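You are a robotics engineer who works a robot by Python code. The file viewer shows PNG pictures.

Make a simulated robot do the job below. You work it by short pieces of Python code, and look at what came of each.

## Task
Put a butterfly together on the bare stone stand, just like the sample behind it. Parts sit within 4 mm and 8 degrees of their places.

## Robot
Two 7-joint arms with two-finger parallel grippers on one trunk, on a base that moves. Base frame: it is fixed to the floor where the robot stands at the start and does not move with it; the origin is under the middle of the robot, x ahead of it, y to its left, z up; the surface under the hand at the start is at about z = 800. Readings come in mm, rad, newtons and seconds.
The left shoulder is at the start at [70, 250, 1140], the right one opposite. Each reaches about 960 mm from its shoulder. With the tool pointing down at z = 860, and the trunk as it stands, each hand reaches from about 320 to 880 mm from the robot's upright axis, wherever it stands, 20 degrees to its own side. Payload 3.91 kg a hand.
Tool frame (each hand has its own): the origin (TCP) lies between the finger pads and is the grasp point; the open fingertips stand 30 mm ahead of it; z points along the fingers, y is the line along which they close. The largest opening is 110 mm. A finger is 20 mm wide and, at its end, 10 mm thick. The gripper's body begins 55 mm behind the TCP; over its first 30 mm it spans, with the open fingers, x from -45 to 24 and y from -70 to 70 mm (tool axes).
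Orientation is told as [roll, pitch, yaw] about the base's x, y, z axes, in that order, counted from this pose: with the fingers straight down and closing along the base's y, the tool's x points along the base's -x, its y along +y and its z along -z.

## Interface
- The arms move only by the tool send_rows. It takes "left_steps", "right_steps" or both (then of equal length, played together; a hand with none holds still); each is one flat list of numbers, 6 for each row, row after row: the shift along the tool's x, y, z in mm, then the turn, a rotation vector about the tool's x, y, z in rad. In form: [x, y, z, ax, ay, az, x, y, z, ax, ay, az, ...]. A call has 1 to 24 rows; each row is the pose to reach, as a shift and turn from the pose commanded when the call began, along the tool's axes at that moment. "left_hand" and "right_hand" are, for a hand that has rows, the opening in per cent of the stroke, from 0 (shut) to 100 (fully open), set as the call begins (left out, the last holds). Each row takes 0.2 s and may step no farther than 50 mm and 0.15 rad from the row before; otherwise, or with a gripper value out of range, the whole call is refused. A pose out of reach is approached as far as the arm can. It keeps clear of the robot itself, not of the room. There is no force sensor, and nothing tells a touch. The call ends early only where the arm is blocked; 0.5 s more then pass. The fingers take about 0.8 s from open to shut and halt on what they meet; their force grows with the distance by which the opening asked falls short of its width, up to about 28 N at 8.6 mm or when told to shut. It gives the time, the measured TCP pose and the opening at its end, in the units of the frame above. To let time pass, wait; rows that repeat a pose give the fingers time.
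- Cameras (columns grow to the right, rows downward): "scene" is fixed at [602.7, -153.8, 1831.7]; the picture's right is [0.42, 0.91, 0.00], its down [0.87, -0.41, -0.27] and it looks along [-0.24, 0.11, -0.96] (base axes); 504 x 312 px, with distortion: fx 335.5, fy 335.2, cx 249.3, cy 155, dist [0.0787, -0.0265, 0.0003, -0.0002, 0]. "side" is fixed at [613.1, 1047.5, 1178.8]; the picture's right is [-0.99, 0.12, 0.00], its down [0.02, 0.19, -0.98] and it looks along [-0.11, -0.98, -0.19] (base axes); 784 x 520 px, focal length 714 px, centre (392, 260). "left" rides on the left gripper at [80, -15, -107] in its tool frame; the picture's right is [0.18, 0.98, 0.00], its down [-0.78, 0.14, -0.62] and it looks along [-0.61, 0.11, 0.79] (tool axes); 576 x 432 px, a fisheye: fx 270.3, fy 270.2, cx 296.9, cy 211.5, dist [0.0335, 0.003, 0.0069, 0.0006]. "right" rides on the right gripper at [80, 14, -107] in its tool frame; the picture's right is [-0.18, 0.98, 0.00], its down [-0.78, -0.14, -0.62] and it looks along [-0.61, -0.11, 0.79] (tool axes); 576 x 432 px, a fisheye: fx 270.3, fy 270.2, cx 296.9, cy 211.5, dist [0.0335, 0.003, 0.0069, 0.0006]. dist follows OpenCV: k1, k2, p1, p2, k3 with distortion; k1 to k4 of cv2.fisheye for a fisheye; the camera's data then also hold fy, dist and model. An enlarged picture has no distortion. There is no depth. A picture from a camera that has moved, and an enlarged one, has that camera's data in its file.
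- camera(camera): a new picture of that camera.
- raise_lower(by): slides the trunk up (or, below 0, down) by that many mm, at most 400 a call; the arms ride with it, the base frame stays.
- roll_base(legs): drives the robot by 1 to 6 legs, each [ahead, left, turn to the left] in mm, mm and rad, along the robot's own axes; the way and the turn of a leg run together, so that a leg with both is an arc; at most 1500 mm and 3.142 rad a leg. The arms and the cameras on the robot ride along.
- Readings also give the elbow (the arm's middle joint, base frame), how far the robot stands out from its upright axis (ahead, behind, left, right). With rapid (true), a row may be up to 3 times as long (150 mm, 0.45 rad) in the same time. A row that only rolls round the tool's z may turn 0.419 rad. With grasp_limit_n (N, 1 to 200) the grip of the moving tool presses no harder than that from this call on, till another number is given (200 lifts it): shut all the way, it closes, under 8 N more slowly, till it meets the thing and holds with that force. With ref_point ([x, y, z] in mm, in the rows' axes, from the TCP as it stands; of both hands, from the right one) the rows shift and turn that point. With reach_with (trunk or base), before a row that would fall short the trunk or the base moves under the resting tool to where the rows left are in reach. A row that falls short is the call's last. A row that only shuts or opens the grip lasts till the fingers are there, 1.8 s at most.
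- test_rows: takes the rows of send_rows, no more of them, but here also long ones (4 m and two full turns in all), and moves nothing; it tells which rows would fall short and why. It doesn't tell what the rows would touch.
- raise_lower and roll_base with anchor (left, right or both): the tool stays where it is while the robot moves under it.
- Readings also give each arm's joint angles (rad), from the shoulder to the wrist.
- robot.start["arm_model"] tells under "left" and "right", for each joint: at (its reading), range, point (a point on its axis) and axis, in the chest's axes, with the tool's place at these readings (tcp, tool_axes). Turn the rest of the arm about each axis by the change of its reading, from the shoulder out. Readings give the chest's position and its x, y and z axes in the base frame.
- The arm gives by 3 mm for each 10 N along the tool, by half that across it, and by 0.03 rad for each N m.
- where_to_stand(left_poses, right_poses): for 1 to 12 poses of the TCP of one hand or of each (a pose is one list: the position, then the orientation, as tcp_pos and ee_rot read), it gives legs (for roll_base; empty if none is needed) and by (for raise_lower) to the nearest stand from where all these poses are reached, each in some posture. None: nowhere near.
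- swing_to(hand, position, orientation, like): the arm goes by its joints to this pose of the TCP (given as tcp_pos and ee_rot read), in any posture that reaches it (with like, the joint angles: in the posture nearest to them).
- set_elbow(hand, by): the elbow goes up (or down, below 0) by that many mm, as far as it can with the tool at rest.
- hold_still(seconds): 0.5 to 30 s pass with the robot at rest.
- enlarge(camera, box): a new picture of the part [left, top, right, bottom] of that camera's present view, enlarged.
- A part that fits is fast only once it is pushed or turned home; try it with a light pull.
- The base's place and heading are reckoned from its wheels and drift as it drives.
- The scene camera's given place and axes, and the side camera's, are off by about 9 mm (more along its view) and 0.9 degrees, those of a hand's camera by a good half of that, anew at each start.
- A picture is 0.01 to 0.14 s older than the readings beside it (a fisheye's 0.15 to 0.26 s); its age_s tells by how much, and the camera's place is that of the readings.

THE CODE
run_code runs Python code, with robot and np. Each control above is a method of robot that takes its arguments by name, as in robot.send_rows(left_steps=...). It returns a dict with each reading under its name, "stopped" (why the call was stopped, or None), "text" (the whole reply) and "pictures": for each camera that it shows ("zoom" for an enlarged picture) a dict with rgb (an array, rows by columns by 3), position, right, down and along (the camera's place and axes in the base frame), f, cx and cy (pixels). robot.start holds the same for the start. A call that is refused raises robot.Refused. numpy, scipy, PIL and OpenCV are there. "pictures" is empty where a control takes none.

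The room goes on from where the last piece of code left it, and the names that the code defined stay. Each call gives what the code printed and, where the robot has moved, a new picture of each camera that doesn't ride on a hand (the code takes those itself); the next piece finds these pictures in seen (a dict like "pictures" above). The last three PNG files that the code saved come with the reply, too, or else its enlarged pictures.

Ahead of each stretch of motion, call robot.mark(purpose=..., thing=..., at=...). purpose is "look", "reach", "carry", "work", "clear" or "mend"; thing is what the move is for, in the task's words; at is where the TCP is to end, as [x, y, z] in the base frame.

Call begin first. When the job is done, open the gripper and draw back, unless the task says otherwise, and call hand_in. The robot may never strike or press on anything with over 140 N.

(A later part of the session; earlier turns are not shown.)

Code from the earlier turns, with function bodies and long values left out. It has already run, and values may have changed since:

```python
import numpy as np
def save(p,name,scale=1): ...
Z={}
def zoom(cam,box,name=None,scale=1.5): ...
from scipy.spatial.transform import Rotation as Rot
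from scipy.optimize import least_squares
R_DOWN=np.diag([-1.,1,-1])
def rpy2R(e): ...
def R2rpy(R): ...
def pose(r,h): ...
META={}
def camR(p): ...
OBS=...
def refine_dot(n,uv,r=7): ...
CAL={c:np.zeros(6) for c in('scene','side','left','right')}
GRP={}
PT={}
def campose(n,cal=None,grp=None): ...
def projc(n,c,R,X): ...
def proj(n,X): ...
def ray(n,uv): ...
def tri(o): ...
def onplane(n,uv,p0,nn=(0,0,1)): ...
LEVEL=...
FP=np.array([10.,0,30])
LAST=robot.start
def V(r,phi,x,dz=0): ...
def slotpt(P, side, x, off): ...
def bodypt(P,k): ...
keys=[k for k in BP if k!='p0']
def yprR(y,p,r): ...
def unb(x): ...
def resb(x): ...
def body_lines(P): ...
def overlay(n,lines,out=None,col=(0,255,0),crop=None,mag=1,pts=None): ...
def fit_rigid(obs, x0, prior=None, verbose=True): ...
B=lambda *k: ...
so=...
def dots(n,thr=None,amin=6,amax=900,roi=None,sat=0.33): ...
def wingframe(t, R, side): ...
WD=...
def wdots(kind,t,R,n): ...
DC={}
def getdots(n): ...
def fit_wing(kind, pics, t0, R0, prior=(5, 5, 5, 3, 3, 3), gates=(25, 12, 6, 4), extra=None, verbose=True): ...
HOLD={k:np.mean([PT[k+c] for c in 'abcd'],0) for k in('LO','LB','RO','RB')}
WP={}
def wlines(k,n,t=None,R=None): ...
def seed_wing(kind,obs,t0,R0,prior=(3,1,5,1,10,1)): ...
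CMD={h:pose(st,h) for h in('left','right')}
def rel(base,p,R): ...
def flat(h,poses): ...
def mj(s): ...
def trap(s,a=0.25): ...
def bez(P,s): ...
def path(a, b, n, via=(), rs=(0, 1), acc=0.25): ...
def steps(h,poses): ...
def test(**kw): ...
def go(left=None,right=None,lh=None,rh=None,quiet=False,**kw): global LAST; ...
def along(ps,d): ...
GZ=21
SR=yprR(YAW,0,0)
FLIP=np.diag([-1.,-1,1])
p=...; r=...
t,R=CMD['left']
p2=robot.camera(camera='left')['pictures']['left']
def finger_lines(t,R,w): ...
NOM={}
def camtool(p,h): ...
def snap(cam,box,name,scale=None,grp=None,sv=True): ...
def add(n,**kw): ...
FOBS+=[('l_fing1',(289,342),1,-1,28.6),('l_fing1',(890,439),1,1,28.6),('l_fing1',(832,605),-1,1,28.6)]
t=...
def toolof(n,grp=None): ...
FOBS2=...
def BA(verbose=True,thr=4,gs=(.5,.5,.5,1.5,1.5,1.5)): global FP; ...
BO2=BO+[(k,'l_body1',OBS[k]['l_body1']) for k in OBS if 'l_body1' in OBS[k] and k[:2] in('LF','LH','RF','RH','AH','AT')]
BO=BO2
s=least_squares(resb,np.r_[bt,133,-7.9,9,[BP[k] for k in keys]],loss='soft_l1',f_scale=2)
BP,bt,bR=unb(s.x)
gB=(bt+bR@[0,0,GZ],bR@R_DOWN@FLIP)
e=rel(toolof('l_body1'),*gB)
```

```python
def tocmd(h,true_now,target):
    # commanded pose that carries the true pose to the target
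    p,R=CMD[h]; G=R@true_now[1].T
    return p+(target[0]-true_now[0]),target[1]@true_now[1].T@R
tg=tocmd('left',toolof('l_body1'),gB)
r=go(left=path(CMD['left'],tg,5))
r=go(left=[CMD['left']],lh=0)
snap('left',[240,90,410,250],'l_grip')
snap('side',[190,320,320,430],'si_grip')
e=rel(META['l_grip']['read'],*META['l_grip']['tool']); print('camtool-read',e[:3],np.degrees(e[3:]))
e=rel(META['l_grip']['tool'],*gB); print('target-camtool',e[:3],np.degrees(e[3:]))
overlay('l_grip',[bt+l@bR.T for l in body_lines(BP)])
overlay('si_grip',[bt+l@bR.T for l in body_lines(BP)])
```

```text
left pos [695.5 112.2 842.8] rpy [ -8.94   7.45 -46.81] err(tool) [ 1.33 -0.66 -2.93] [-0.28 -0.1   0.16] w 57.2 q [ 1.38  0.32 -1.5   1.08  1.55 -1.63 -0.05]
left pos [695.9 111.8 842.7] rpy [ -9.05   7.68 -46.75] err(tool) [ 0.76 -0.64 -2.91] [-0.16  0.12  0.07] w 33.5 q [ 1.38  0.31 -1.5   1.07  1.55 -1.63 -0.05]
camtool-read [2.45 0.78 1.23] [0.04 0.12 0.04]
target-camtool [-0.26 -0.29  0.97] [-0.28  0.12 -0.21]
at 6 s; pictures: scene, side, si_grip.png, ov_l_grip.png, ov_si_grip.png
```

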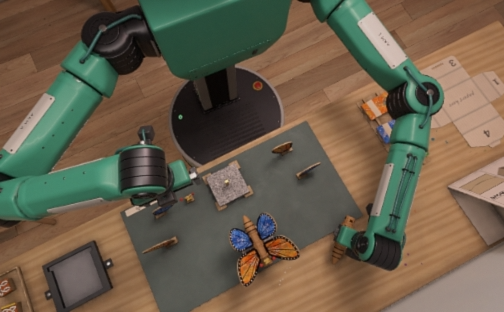

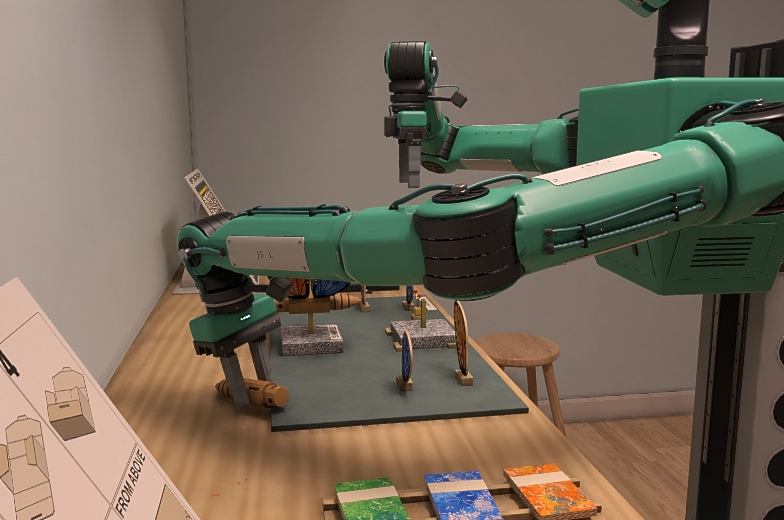

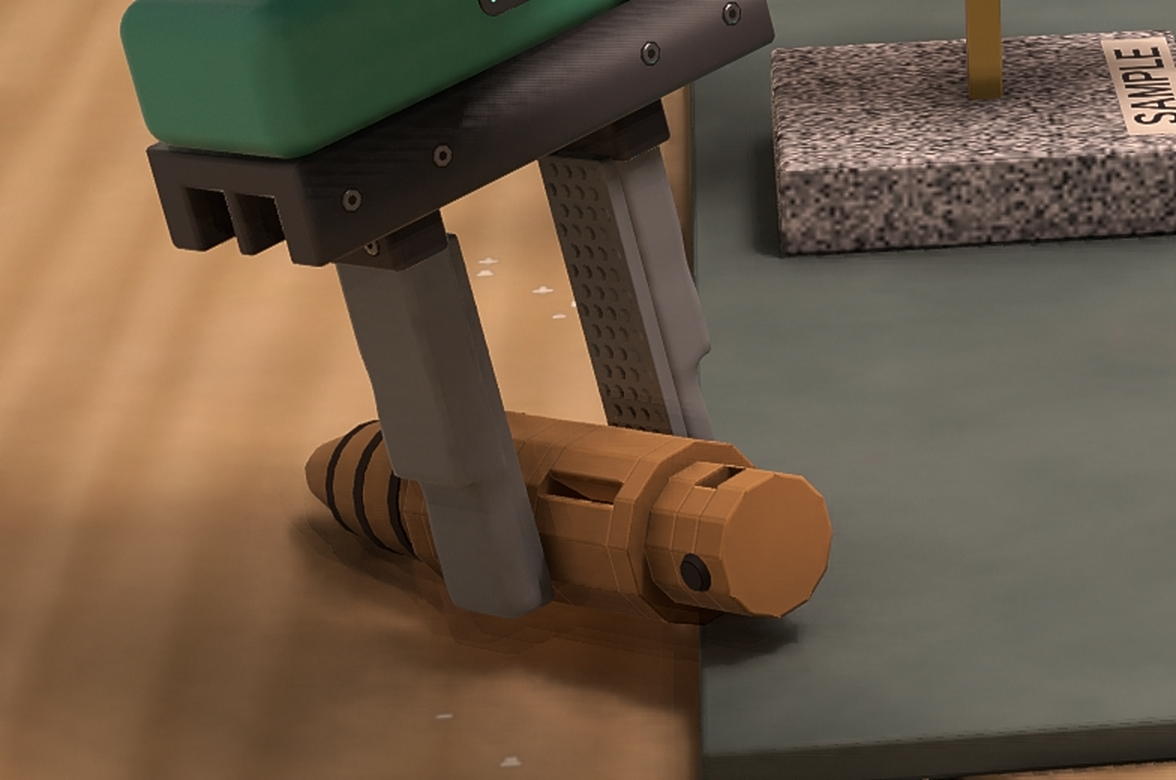

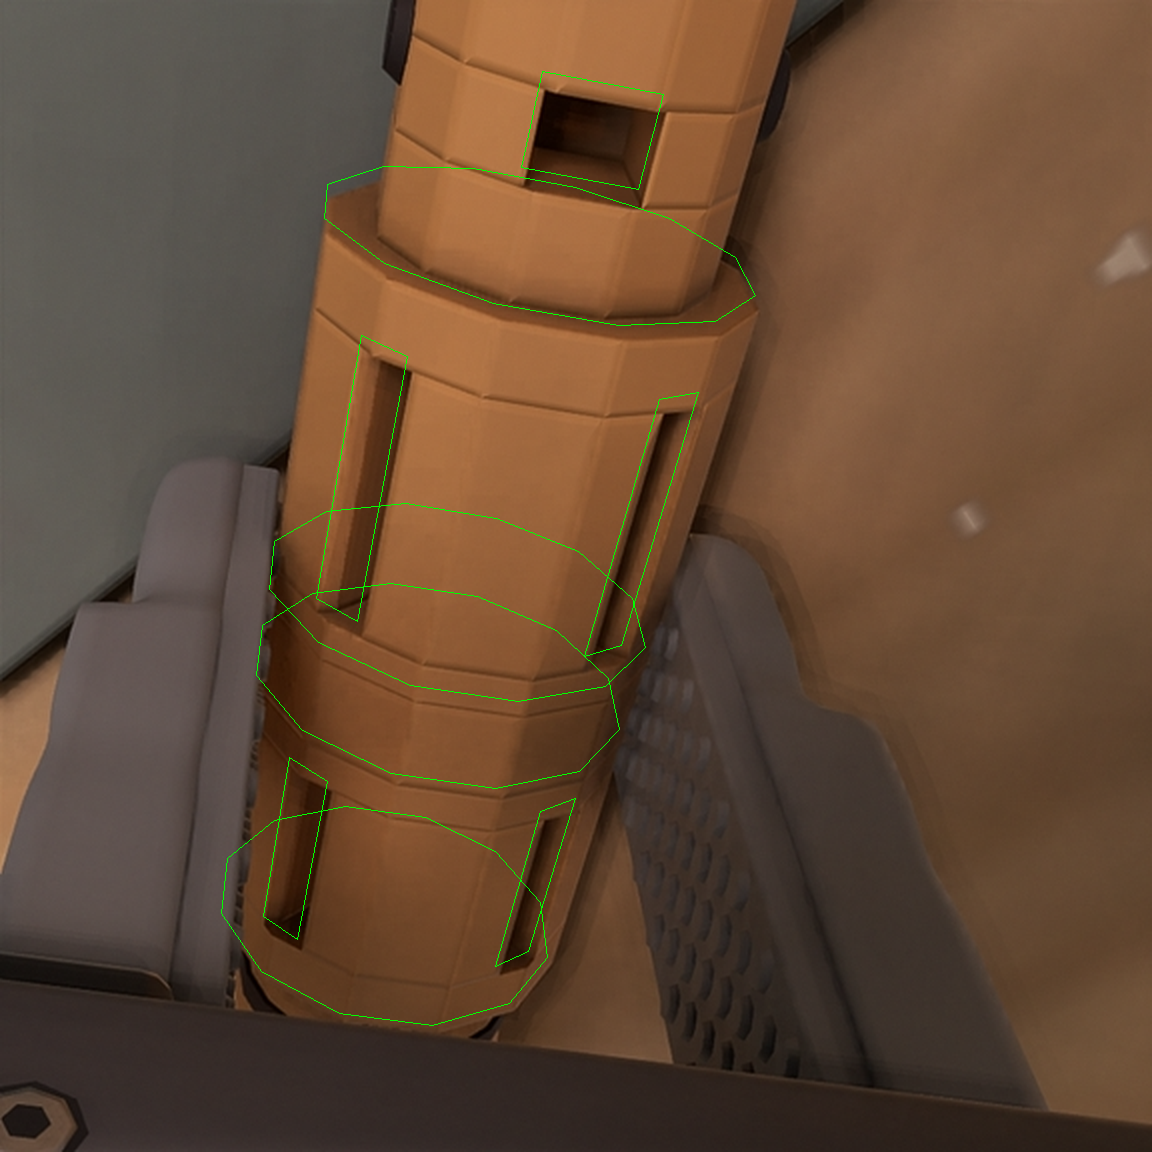

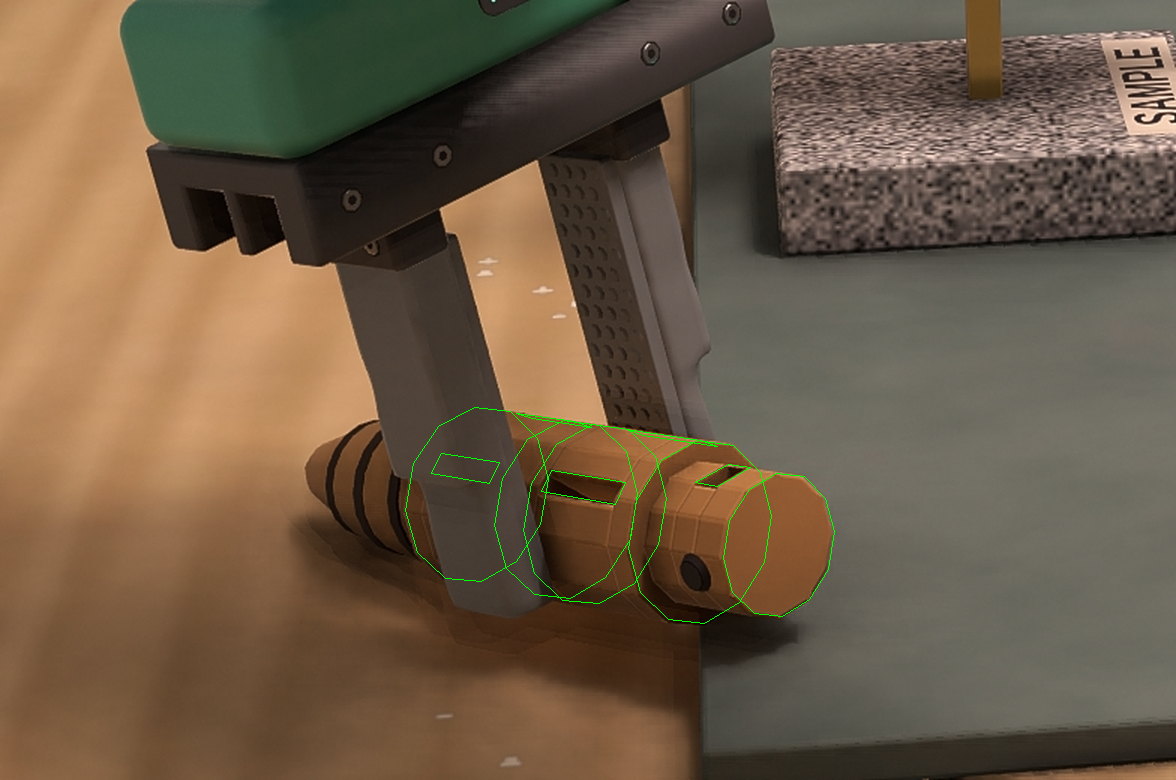

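```python
for k,pics in(('LO',['l_wings','r_lw','sc_lw','si_stand']),('LB',['l_wings','r_lw','si_stand']),('RO',['r_wings','r_f1','si_far','l_stand']),('RB',['r_wings','si_far','sc_rw'])):
    H=np.mean([PT[k+c] for c in 'abcd'],0); dt=H-HOLD[k]; HOLD[k]=H
    t0=WP[k][0]+dt; R0=WP[k][1]
    if k=='RB': t0=WP['LB'][0]-HOLD['LB']+H; R0=WP['LB'][1]
    WP[k]=fit_wing(k[1],pics,t0,R0,prior=(.5,.5,.5,.3,.5,.3),gates=(6,4))[:2]
xs=fit_rigid(so,[615,-126,885,3.3,0,0],[50,50,50,3,.2,.2]); sR=yprR(*xs[3:]); st_=xs[:3]
POST=PT['post'].copy()
cB=np.mean([PT[k] for k in('B1','B2','B3','B4')],0); print('post',POST,'bracket centre',cB)
for a,b,o in(('B1','B4',0),('B2','B3',0),('B1','B2',90),('B4','B3',90)):
    d=PT[b]-PT[a]; print(np.degrees(np.arctan2(d[1],d[0]))-o,np.linalg.norm(d))
OBST=[]
for side in(1,-1):
    u,v,w=wingframe(st_,sR,side)
    for kd in 'OB': OBST+=[st_+a*u+(b+4)*v for a,b in WD[kd]]
for k in WP: OBST+=list(wdots(k[1],*WP[k],'sc_lw')+[0,0,4])
OBST=np.array(OBST)
GV=82
def wing_grasp(t,R,du=0): return (t+R@[du,0,GV],R@R_DOWN)
seat=np.array([POST[0],POST[1],POST[2]+2.25])
pB=(seat+[0,0,GZ],SR@R_DOWN@FLIP)
hv=along(pB,-27)
PL=path(CMD['left'],hv,24,via=[[700,113,1040],[540,110,1010],[POST[0],POST[1]+20,1040],[POST[0],POST[1],1010]],rs=(0.08,0.9),acc=0.2)
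print(steps('left',PL))
for p,R in PL:
    pts=p+np.array([[x,0,GZ] for x in range(-85,60,10)])@R.T
    print(p,round(np.linalg.norm(pts[:,None]-OBST[None],axis=2).min()-17),end='; ')
gRO=wing_grasp(*WP['RO'])
PR=path(CMD['right'],along(gRO,-80),14,via=[[490,-355,1090]],rs=(0,0.95)); PR=PR+[PR[-1]]*10
print(steps('right',PR))
r=test(left=PL,right=PR)
```

```text
O t [390.61  74.27 802.47] ypr [-86.54   3.67  -0.1 ] dx [-0.04 -0.19 -0.16 -0.04  0.06  0.17]
    l_wings 16 mean [-0.12 -0.04] rms 0.63
    r_lw 15 mean [ 0.05 -0.53] rms 0.99
    sc_lw 11 mean [0.55 0.5 ] rms 0.89
    si_stand 11 mean [-1.75  0.24] rms 1.82
B t [480.53  84.16 802.23] ypr [-86.6   -3.39   0.18] dx [ 0.01 -0.16 -0.15 -0.02  0.04  0.15]
    l_wings 11 mean [-0.06 -0.07] rms 1.1
    r_lw 10 mean [-0.08 -0.41] rms 1.1
    si_stand 7 mean [-1.77 -0.18] rms 1.85
O t [ 506.1  -349.04  802.56] ypr [-86.46   3.77   0.03] dx [-0.2  -0.09 -0.3   0.05  0.06  0.14]
    r_wings 14 mean [ 0.06 -0.19] rms 0.69
    r_f1 10 mean [0.08 0.16] rms 0.5
    si_far 6 mean [-0.62  0.28] rms 1.09
    l_stand 3 mean [-0.98 -1.06] rms 1.63
B t [ 416.68 -350.28  802.37] ypr [-86.42  -3.44   0.33] dx [ 0.33  0.09  0.03  0.16 -0.04  0.18]
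    r_wings 6 mean [-0.12 -0.27] rms 1.04
    si_far 6 mean [-1.16 -0.01] rms 1.21
    sc_rw 5 mean [-0.28 -1.39] rms 2.18
fit [ 613.12 -125.84  882.33    3.24    0.18   -0.04] res [[-0.3, -1.0], [-0.4, -0.2], [0.8, -0.2], [1.9, 1.0], [-0.8, 0.3], [-0.4, -0.8], [-3.2, -0.3], [-5.1, 1.6], [-0.8, -2.5], [-0.1, -2.1], [-1.8, -1.7], [-0.5, -0.7]]
post [ 418.21 -136.88  880.15] bracket centre [ 418.18 -136.76  815.07]
3.630529586202533 116.45242316256258
3.383662491484923 116.52490361467592
3.498284371027509 116.87672770983154
3.4626103345695896 116.3748010747614
(np.float64(28.038002101443347), 0.1415448057617732)
[696.31 111.67 842.57] 163; [696.26 111.72 851.33] 161; [695.55 111.76 865.92] 157; [693.04 111.59 886.21] 139; [686.66 110.62 911.55] 113; [675.19 107.83 936.92] 84; [658.88 102.28 958.96] 59; [638.97  93.54 976.58] 42; [617.24  81.86 989.83] 36; [595.02  67.78 999.49] 38; [ 573.05   51.82 1006.42] 37; [ 551.68   34.33 1011.26] 50; [ 531.07   15.59 1014.43] 68; [ 511.3    -4.22 1016.14] 77; [ 492.44  -24.97 1016.46] 76; [ 474.55  -46.52 1015.24] 66; [ 457.75  -68.74 1012.08] 56; [ 442.35  -91.33 1005.97] 54; [ 429.19 -113.21  994.6 ] 62; [ 421.06 -129.17  975.89] 69; [ 418.64 -135.2   956.6 ] 71; [ 418.24 -136.64  942.08] 72; [ 418.21 -136.87  933.32] 74; [ 418.21 -136.88  930.4 ] 74; (np.float64(19.47948430485387), 0.1383693679224374)
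every row is in reach
at 6 s; pictures: scene, side
```

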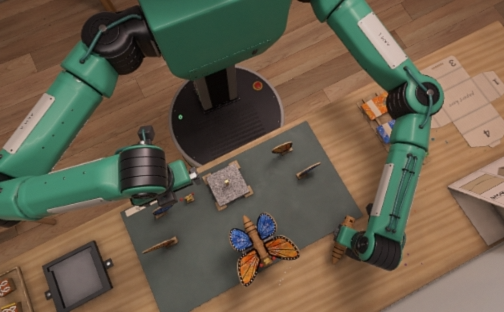

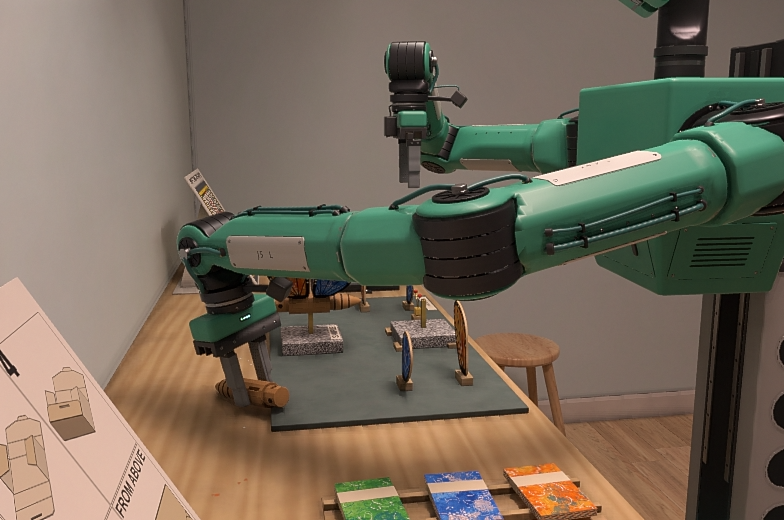

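```python
YAW=3.5; SR=yprR(YAW,0,0)
pB=(seat+[0,0,GZ],SR@R_DOWN@FLIP); hv=along(pB,-26)
PL=path(CMD['left'],hv,24,via=[[700,113,1045],[540,110,1015],[POST[0],POST[1]+20,1040],[POST[0],POST[1],1010]],rs=(0.08,0.9),acc=0.2)
robot.mark(purpose='carry',thing='butterfly body onto the stone stand',at=[float(v) for v in pB[0]])
r=go(left=PL,right=PR,rh=27)
p=robot.camera(camera='left')['pictures']['left']; save(p,'L.png',2)
snap('side',[365,255,475,328],'si_h1')
snap('left',[200,50,440,250],'l_h1')
```

```text
left pos [ 418.5 -137.7  930.3] rpy [  -0.06    0.4  -176.41] err(tool) [ 0.24  0.84 -0.9 ] [ 0.06  0.4  -0.09] w 33.5 q [ 1.5   0.   -1.56  1.78  1.49 -1.6  -1.3 ]
right pos [ 506.6 -359.1  963.7] rpy [  0.11   3.5  -86.34] err(tool) [ 0.54 -0.04  0.55] [-0.08 -0.27 -0.11] w 30.3 q [ 1.42  1.2  -1.35  2.   -1.55  1.62 -0.84]
at 12 s; pictures: scene, side, L.png, si_h1.png, l_h1.png
```

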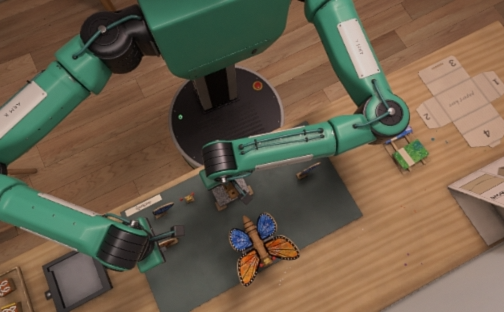

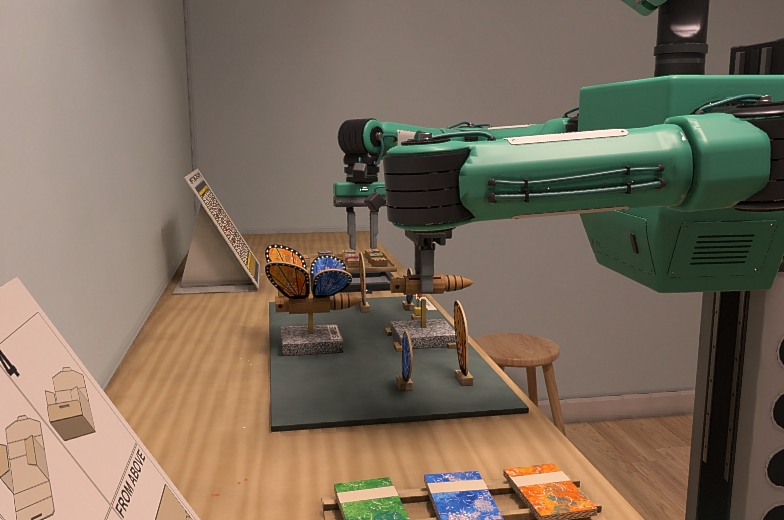

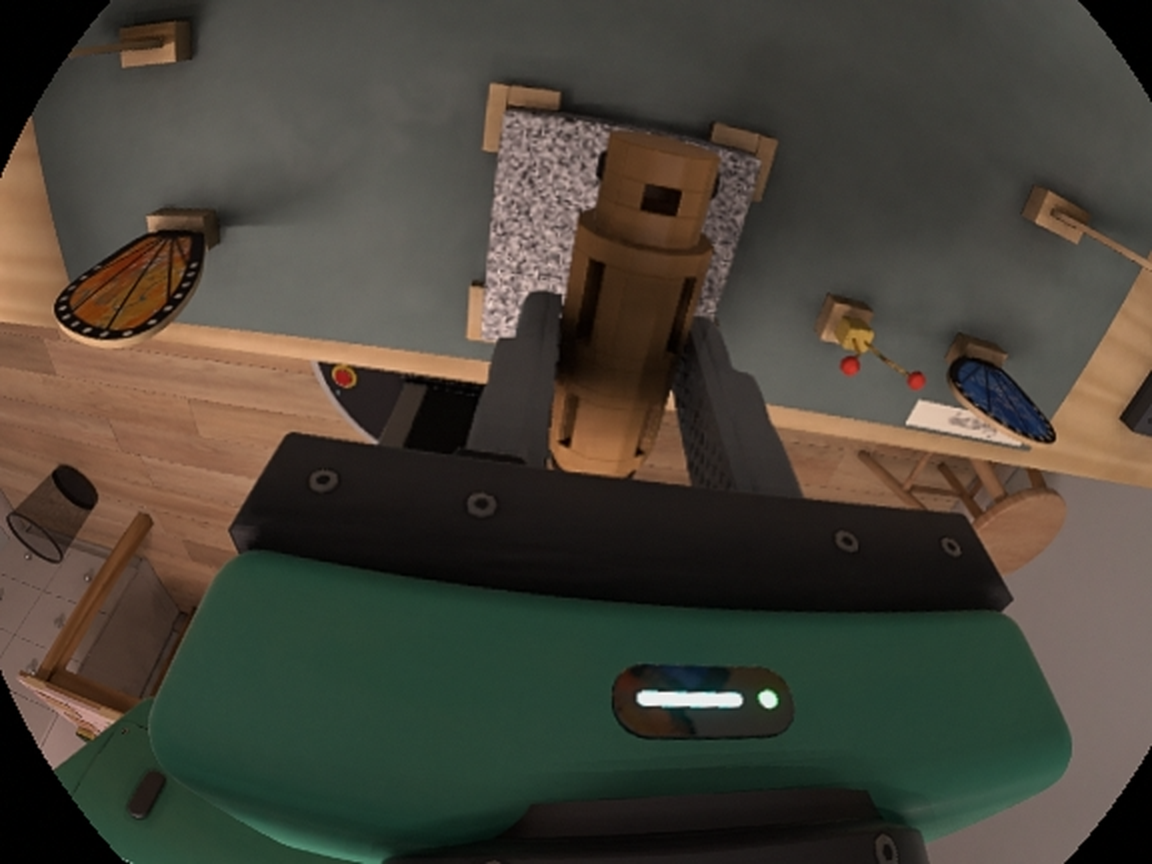

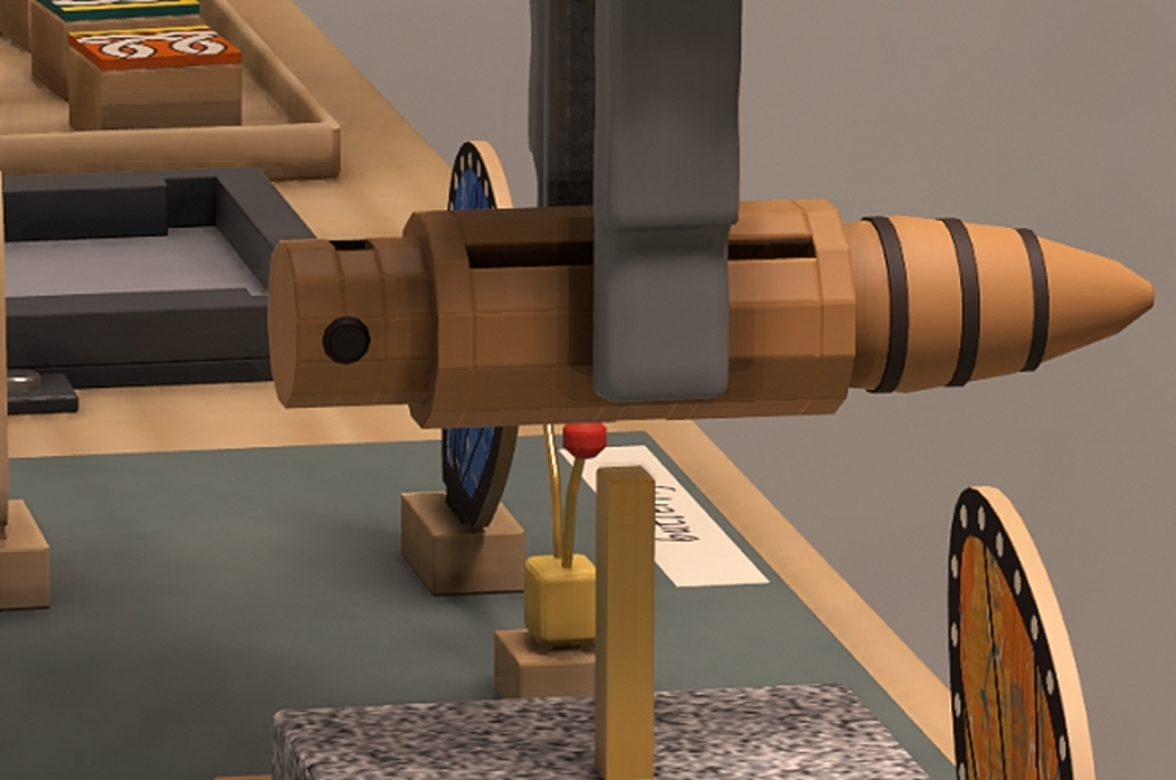

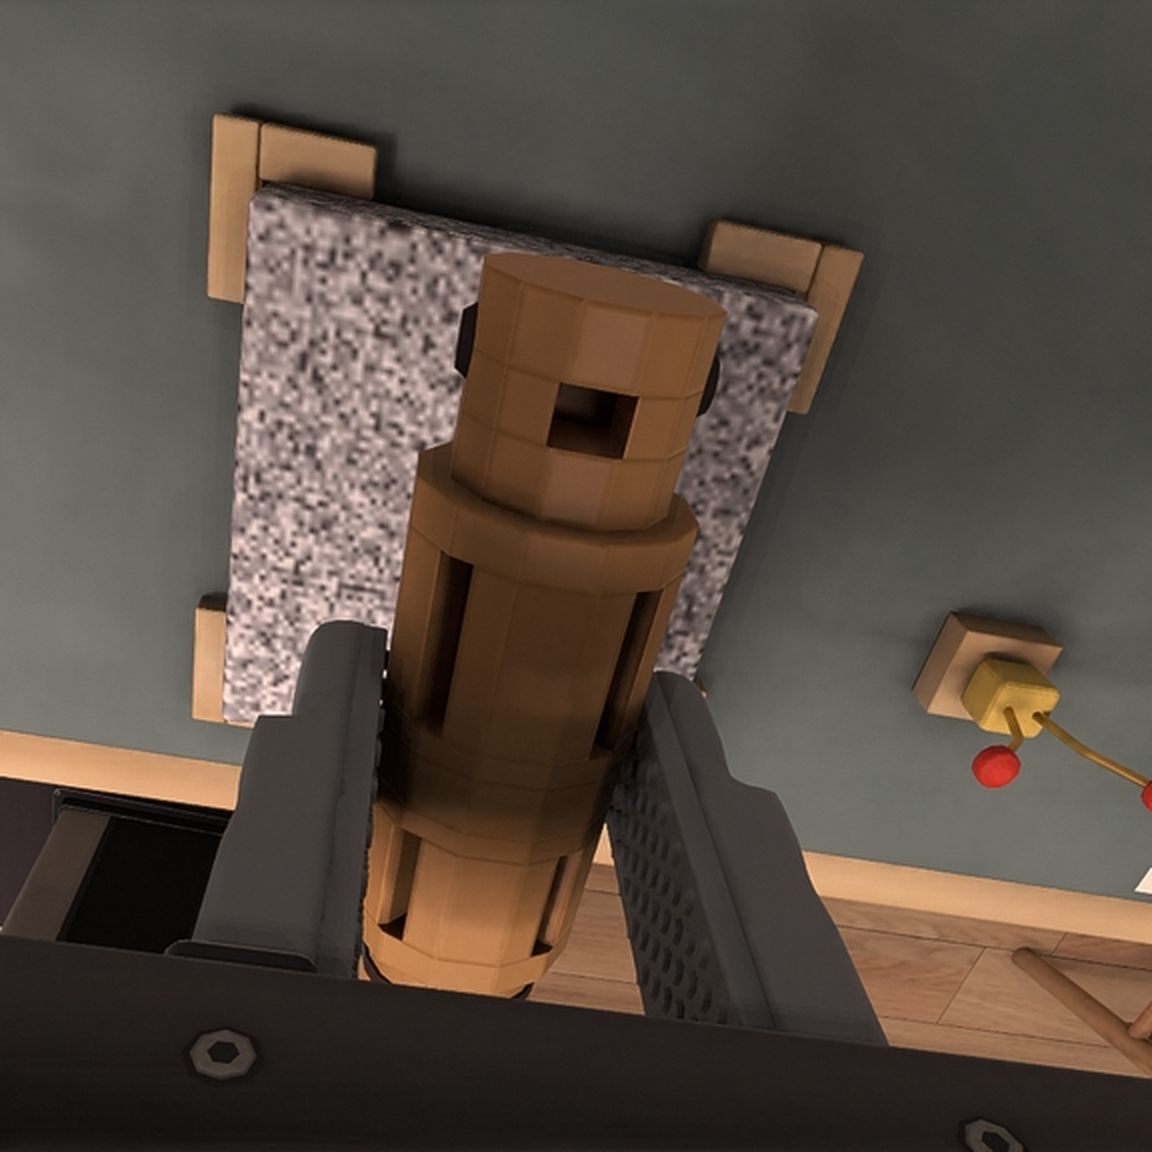

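```python
snap('left',[400,130,500,215],'l_h1b')
snap('left',[20,85,125,185],'l_h1c')
snap('scene',[205,170,265,215],'sc_h1')
```

```text
at 12 s; pictures: l_h1b.png, l_h1c.png, sc_h1.png
```

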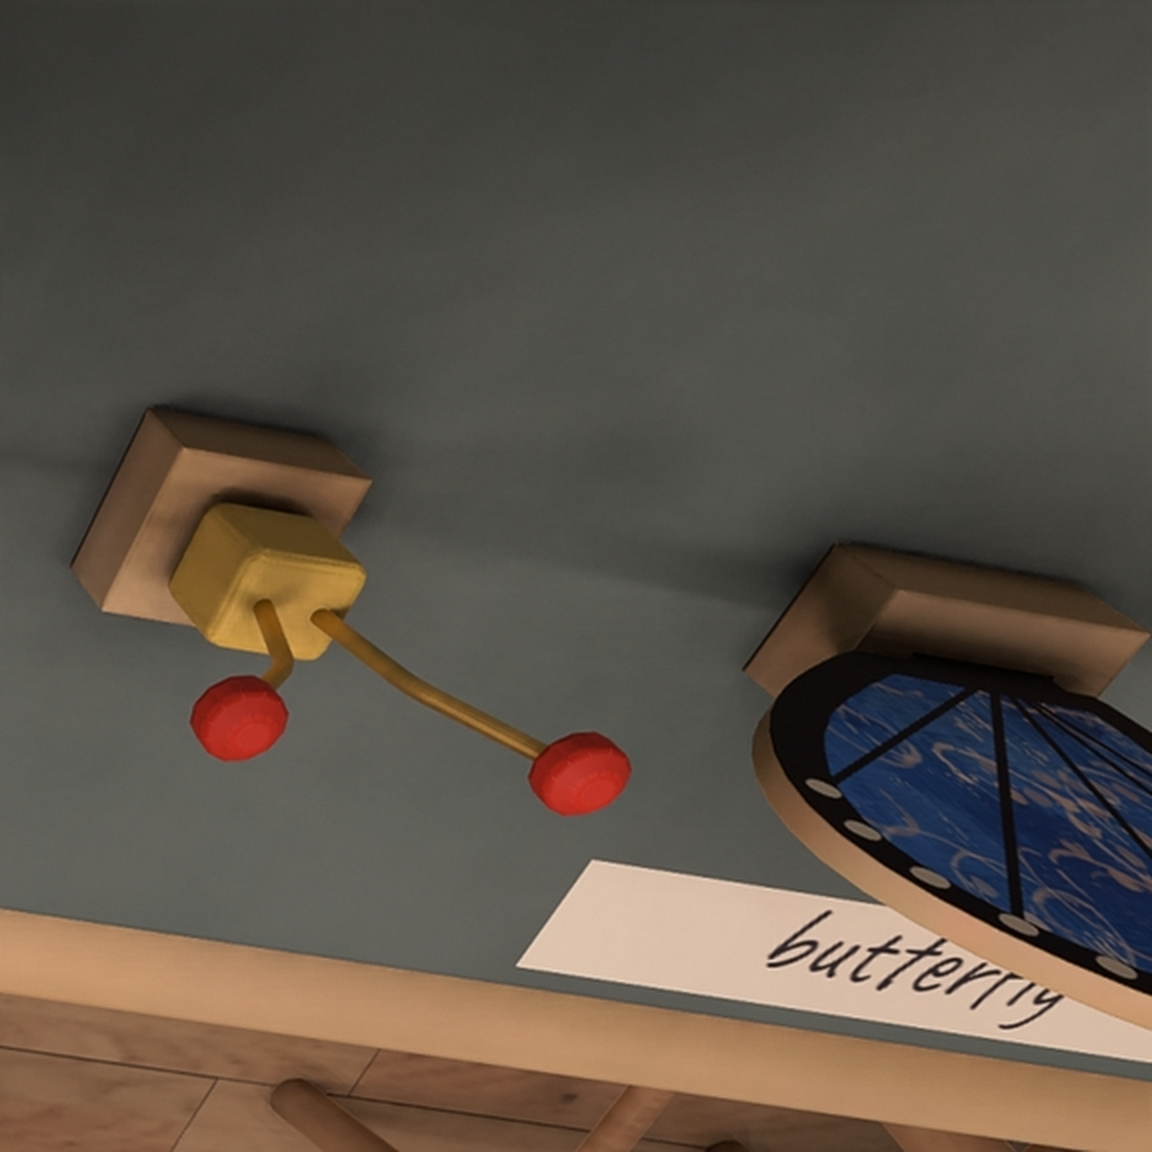

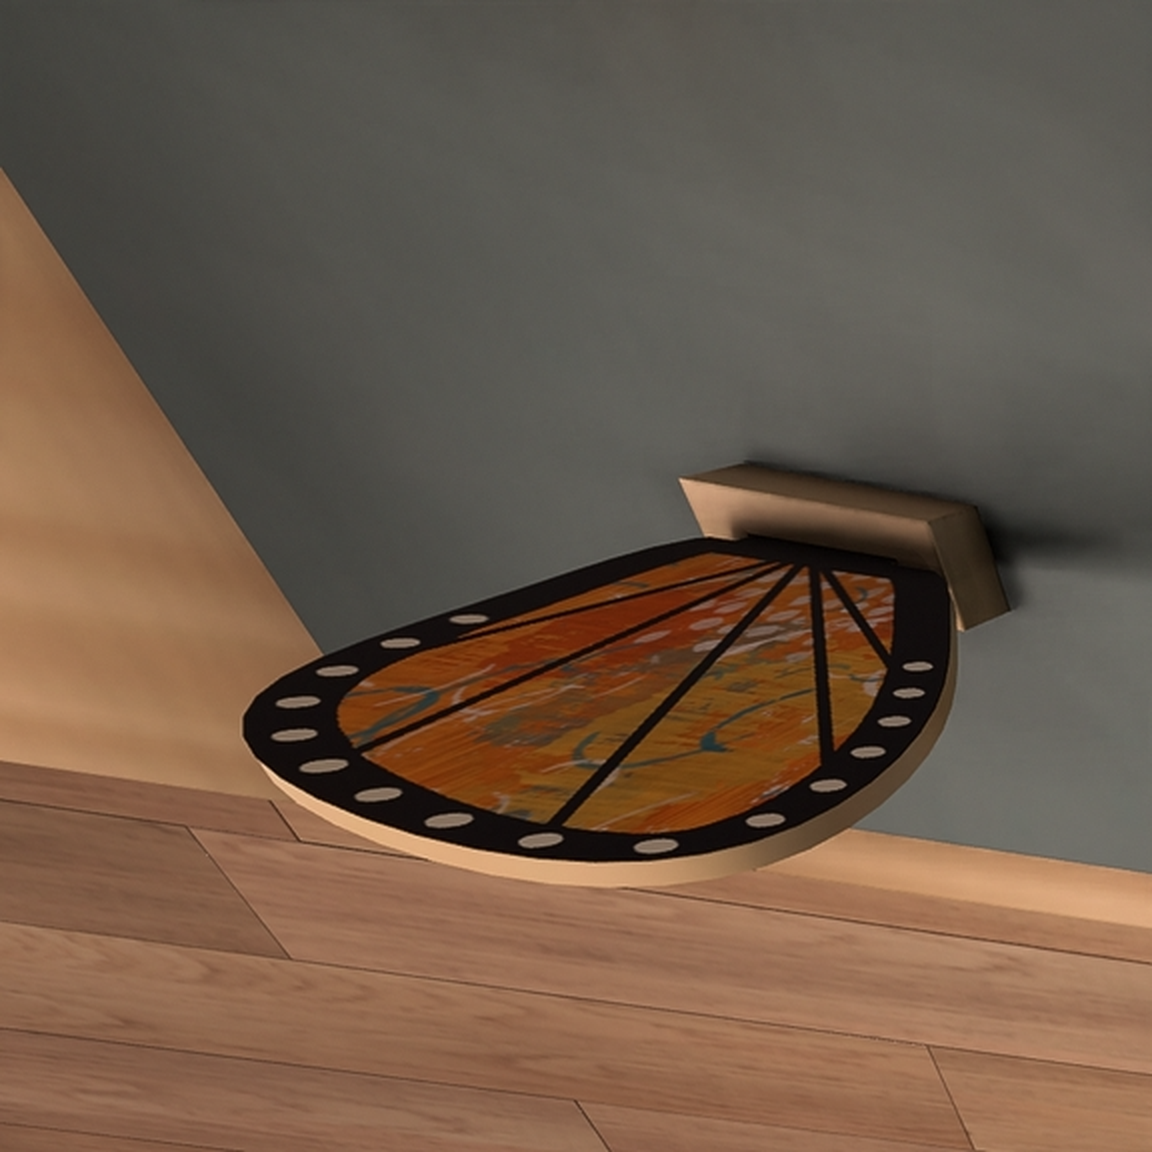

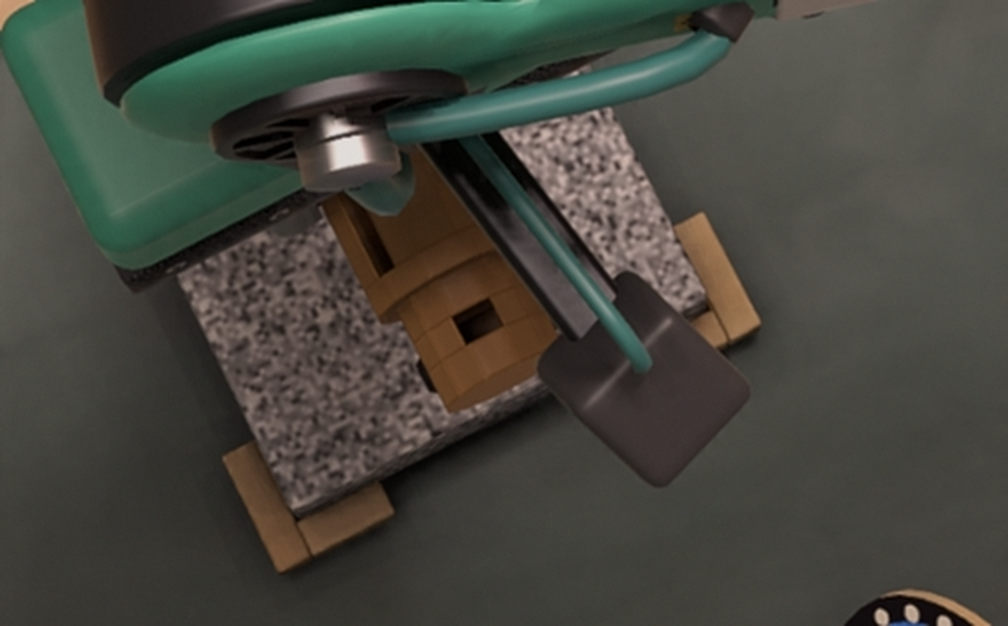

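```python
add('l_h1',B3=(213,115),B3b=(376,147),B3c=(208,297),B2c=(196,609),B2=(192,719),B4=(863,254),B4b=(717,222),B4c=(808,413),ballL=(996,766))
add('l_h1b',ballL=(239,718),ballR=(580,773),RBc=(897,590),ANc=(184,448),ANd=(373,480),ANb=(103,610),lab1=(592,860),lab2=(516,966))
add('r_wings',lab1=(432,156),lab2=(397,47),ANa=(781,237),ANb=(895,205),ANc=(917,319),ANd=(808,349))
add('l_stand',lab1=(319,736),lab2=(282,677)); add('si_h1',lab1=(675,586),lab2=(770,582),post=(625.5,472.5))
add('l_h1c',LOc=(678,479),LOd=(929,521),LOa=(963,630))
add('r_stand',B4c=(212,933)); add('sc_stand',B4c=(413,471))
s=BA()
POST=PT['post'].copy(); print(POST,np.mean([PT[k] for k in('B1','B2','B3','B4')],0))
def bobs(n,**kw):
    o=[]
    for k,uv in kw.items():
        if '_' in k:
            a,x,ph=k.split('_'); o.append((B(a,x,float(ph.replace('m','-'))),n,uv))
        else: o.append((B(k),n,uv))
    return o
ob=bobs('l_h1',AHL=(558,383),AHR=(638,397),ATR=(625,458),ATL=(547,445),LF2=(474,565),LF1=(442,548),RF2=(636,594),RF1=(660,590),RF3=(591,759),LH3=(403,939),LH4=(378,925),RH3=(531,956))
ob+=bobs('sc_h1',AHL=(503,325),AHR=(466,344),ATR=(453,316),ATL=(489,298),RF2=(393,267),RF1=(379,276))
ob+=bobs('si_h1',LF2=(466,245),LF1=(470,268),LH3=(812,233),LH4=(815,257),T_xt1_75=(437,314),T_xt1_105=(438,368),T_xt0_75=(855,303),T_xt0_105=(855,357),T_xt1_165=(424,428),T_xt0_165=(836,412))
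xb=fit_rigid(ob,[418,-137,908,3.5,0,0])
hb=(xb[:3],yprR(*xb[3:]))
def post_lines():
    c=np.array([[3.8,4.7],[3.8,-4.7],[-3.8,-4.7],[-3.8,4.7],[3.8,4.7]])
    return [(POST+np.c_[c,np.zeros(5)]@SR.T,(255,0,255))]
hole=hb[0]+hb[1]@[0,0,-16.6]; print('hole-post',hole-POST)
for n in('l_h1','si_h1','sc_h1'): overlay(n,[hb[0]+l@hb[1].T for l in body_lines(BP)]+post_lines())
T=toolof('l_h1'); e=rel(T,hb[0],hb[1]@R_DOWN@FLIP); print('body in tool',e[:3],np.degrees(e[3:]))
```

```text
cost 95.05095337784991 563 285
scene [  0.85   4.14   5.39  -6.27  -0.41 -25.18]
side [ 8.03 -1.46 -1.39 -1.82 -4.62  1.21]
left [-6.73  5.89  3.25  3.17 -2.15  4.63]
right [ 2.61 -0.78  3.75 -0.09  2.16 -6.68]
left0 [ 0.04 -0.08  1.77 -1.31  0.5   1.29]
left_4970_-1166_10371 [-0.25 -0.29  0.02 -0.05 -0.01 -0.1 ]
left_6654_1631_10236 [ 0.52 -0.24 -0.4   0.56 -1.25 -0.82]
right0 [-0.22  0.88 -0.39 -0.01  0.01  0.74]
finger [ 9.74  0.47 29.73]
[ 418.44 -136.64  880.13] [ 418.43 -136.54  815.01]
fit [ 417.06 -136.44  906.79    3.75   -0.46    0.3 ] res [[3.1, -0.2], [0.8, 0.4], [-2.2, 0.3], [0.5, -0.4], [0.4, 0.6], [2.4, 3.6], [-0.0, -1.4], [0.9, -2.0], [-3.2, -1.9], [-0.6, 0.5], [1.8, -0.7], [-1.3, -0.3], [0.2, -2.7], [-0.5, -2.3], [-1.7, -2.1], [-0.0, -3.5], [2.0, -4.0], [1.3, -2.7], [-0.3, 1.6], [-0.2, -0.1], [-2.5, 2.5], [-0.6, -0.5], [1.4, 0.6], [-0.0, 1.5], [0.3, -2.5], [-0.7, -2.1], [-1.5, -1.2], [-1.7, -0.3]]
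hole-post [-1.26  0.3  10.06]
body in tool [-1.66  0.23 22.75] [ 0.21  0.06 -0.15]
at 12 s; pictures: ov_l_h1.png, ov_si_h1.png, ov_sc_h1.png
```

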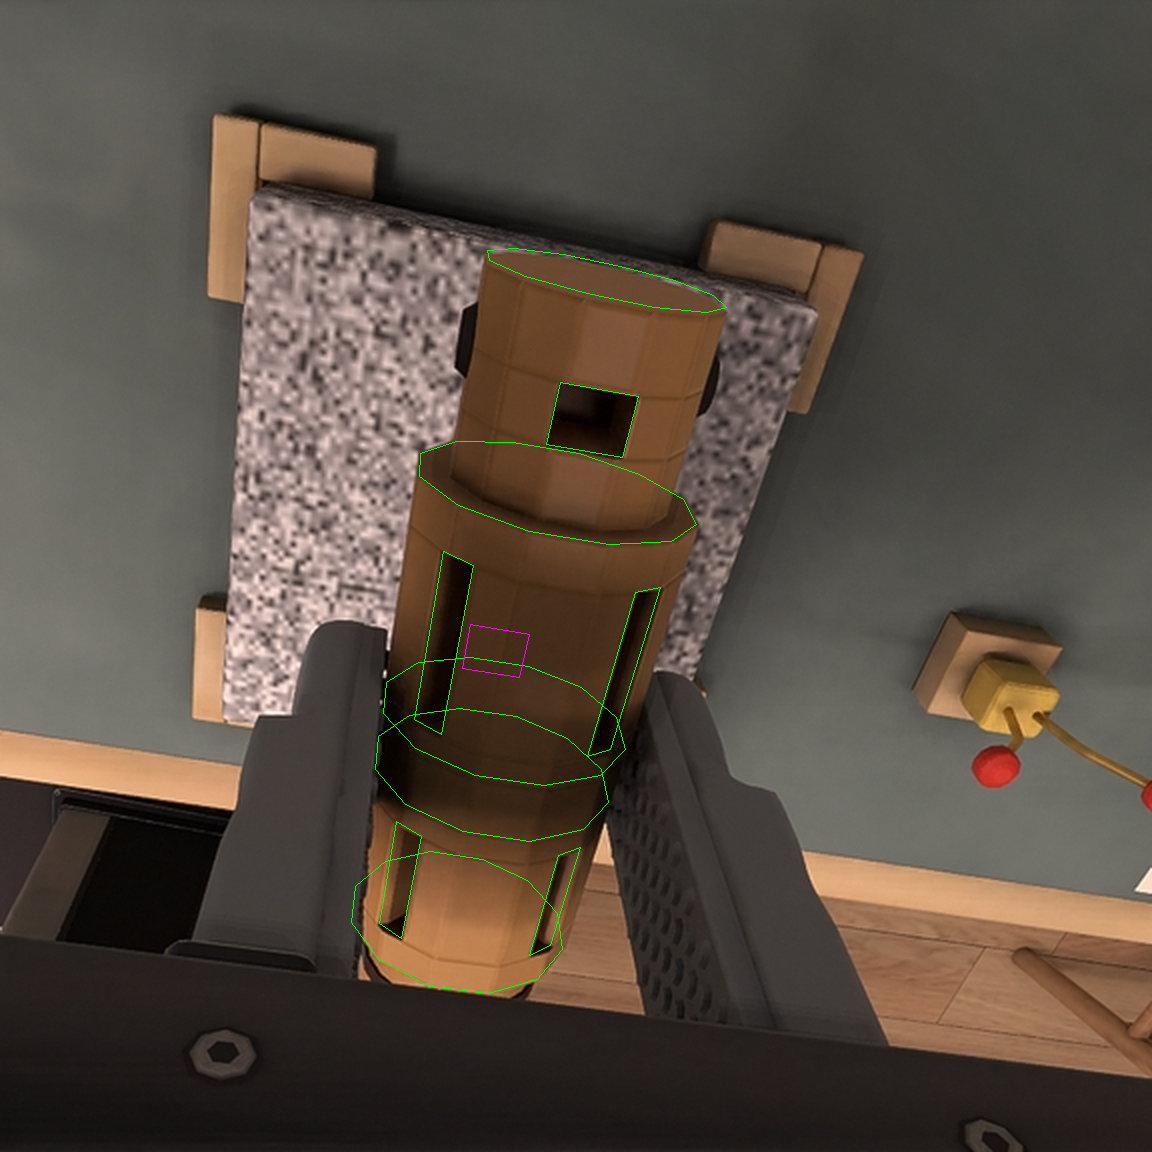

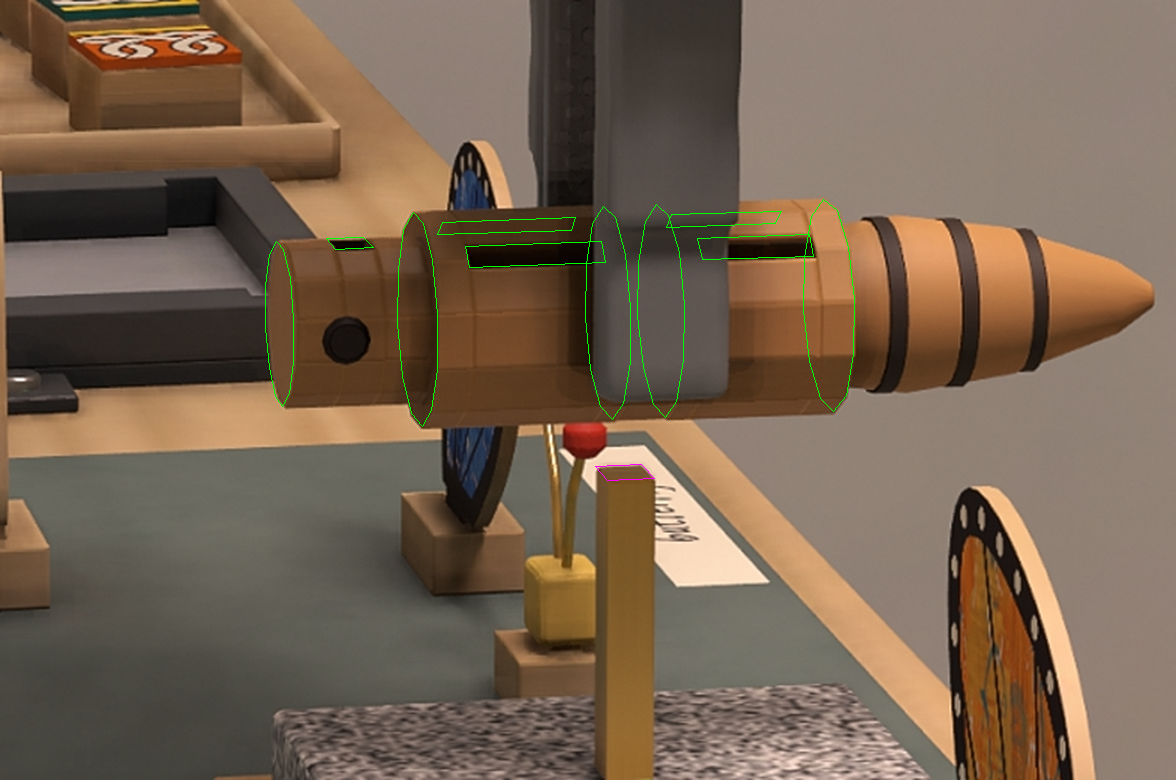

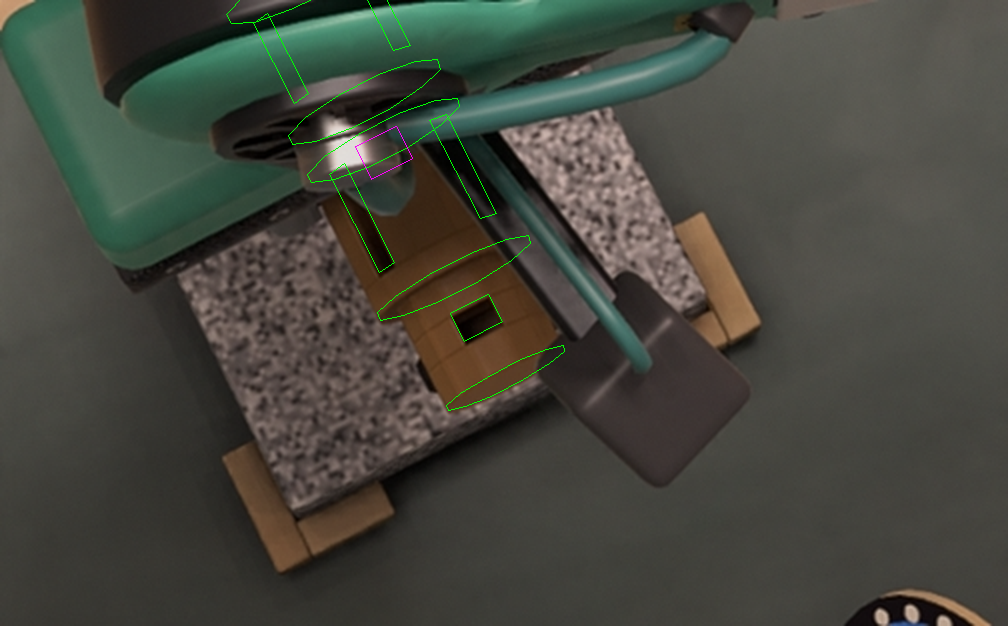

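```python
from scipy.ndimage import map_coordinates, gaussian_filter1d
from scipy.signal import find_peaks
def sample(n,X):
    q=proj(n,X)/META[n]['s']-.5; g=Z[n]['rgb'].astype(float).mean(2)
    return map_coordinates(g,[q[:,1],q[:,0]],order=1,mode='nearest')
def profile(n,t,R,yz,xs):
    return np.mean([sample(n,t+np.c_[xs,np.full(len(xs),y),np.full(len(xs),z)]@R.T) for y,z in yz],0)
xx=np.arange(-40,62,0.05)
def mins(pr,prom=1.0):
    f=gaussian_filter1d(pr,2)-gaussian_filter1d(pr,16); pk,_=find_peaks(-f,prominence=prom); return xx[pk].round(2).tolist()
top=[(y,16.6) for y in np.linspace(-3,3,13)]; sd=[(16.6,z) for z in np.linspace(-3,3,13)]
for n,t,R,yz in(('l_body1',bt,bR,top),('l_fing1',bt,bR,top),('sc_body2',bt,bR,top),('r_body',bt,bR,sd),('si_sbody',st_,sR,sd),('sc_sbody',st_,sR,top)):
    print(n,mins(profile(n,t,R,yz,xx),2))
pr=profile('si_sbody',st_,sR,[(4.7,z) for z in np.linspace(-20,-28,9)],xx)
d=np.abs(gaussian_filter1d(pr,2,order=1)); pk,_=find_peaks(d,prominence=0.2); print([(round(xx[i],2),round(d[i],2)) for i in pk if abs(xx[i])<8])
pr=profile('si_h1',POST,SR,[(4.7,z) for z in np.linspace(-3,-15,9)],xx)
d=np.abs(gaussian_filter1d(pr,2,order=1)); pk,_=find_peaks(d,prominence=0.2); print([(round(xx[i],2),round(d[i],2)) for i in pk if abs(xx[i])<8])
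print('si_h1',mins(profile('si_h1',*hb,sd,xx),1.5))
```

```text
l_body1 [-39.2, -36.65, -31.95, -28.65, -26.0, -8.9, -7.65, -6.05, -4.05, 2.95, 4.2, 5.9, 7.75, 18.15, 30.15, 33.45, 36.0, 36.55, 40.75, 44.3, 45.95, 50.0, 55.5, 58.1, 59.85]
l_fing1 [-39.2, -36.6, -31.95, -28.9, -25.95, -8.85, -7.6, -4.05, 2.45, 4.2, 5.7, 7.75, 14.5, 30.2, 33.05, 35.95]
sc_body2 [-39.35, -37.0, -32.85, -29.15, -26.45, -9.65, -7.95, -4.35, 1.7, 3.95, 7.55, 16.15, 30.1, 32.75, 36.0, 43.85, 49.1, 55.3, 57.95]
r_body [-38.9, -32.7, -28.2, -26.3, -9.25, -7.8, -4.25, 2.6, 4.1, 7.65, 28.7, 30.2, 33.7, 36.0, 42.1, 43.6, 46.3, 52.7, 56.45]
si_sbody [-38.8, -36.95, -35.55, -32.55, 3.6, 7.3, 36.15, 39.0, 40.45, 43.35, 46.6, 52.65, 57.45]
sc_sbody [-38.5, -31.95, -28.2, -26.0, -21.8, -7.55, -5.6, -3.85, -0.65, 4.35, 6.3, 8.05, 20.2, 30.45, 33.9, 36.8, 41.6, 46.0, 47.85, 51.0, 54.4, 58.25]
[(np.float64(-4.1), np.float64(3.63)), (np.float64(4.25), np.float64(1.68))]
[(np.float64(-6.75), np.float64(0.32)), (np.float64(-6.0), np.float64(0.85)), (np.float64(-4.9), np.float64(1.41)), (np.float64(-4.5), np.float64(0.34)), (np.float64(-4.0), np.float64(10.41)), (np.float64(-3.3), np.float64(0.77)), (np.float64(3.85), np.float64(1.32)), (np.float64(4.2), np.float64(0.27)), (np.float64(4.65), np.float64(0.24)), (np.float64(5.85), np.float64(3.62))]
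si_h1 [-38.25, -32.65, -29.7, -26.85, -17.3, -15.4, -11.9, 5.8, 8.45, 10.85, 14.2, 16.0, 24.55, 29.7, 33.4, 35.95, 39.7, 41.45, 43.95, 47.2, 53.6, 58.15]
at 12 s; pictures: none, as the robot has not moved
```

```python
BP.update(h0=-26.05,h1=-7.7,p0=-4.1,p1=4.15,f0=7.75,f1=30.15,xt1=36.0,xt0=-32.0,a0=44.0,a1=50.0,xh=58.1)
UC_slot={'O':(BP['f0']+BP['f1'])/2,'B':(BP['h0']+BP['h1'])/2}
def move_held(h,now,target):
    # rigid motion that takes the held part's pose 'now' to 'target', applied to the commanded pose
    G=target[1]@now[1].T; p,R=CMD[h]
    return target[0]+G@(p-now[0]),G@R
seat=np.array([POST[0],POST[1],POST[2]+2.25])
now=(hb[0]+hb[1]@[-0.2,0,0],hb[1])
tg=move_held('left',now,(seat+[0,0,14.35+2],SR))
print(tg[0]-CMD['left'][0])
r=go(left=path(CMD['left'],tg,3))
snap('side',[365,255,475,328],'si_h2'); snap('left',[200,50,440,250],'l_h2'); snap('scene',[205,170,265,215],'sc_h2')
pred=(seat+[0,0,16.35],SR)
for n in('l_h2','si_h2','sc_h2'): overlay(n,[pred[0]+l@pred[1].T for l in body_lines(BP)]+post_lines()+[(np.array([PT[k]]),(255,255,0)) for k in PT if k[0]=='B'])
```

```text
[ 1.75 -0.07 -8.07]
left pos [ 422.  -137.   922.6] rpy [   0.23   -0.34 -176.7 ] err(tool) [ 2.02  0.18 -1.29] [ 0.07  0.11 -0.05] w 33.5 q [ 1.48  0.01 -1.56  1.77  1.49 -1.59 -1.32]
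at 13 s; pictures: scene, side, ov_l_h2.png, ov_si_h2.png, ov_sc_h2.png
```

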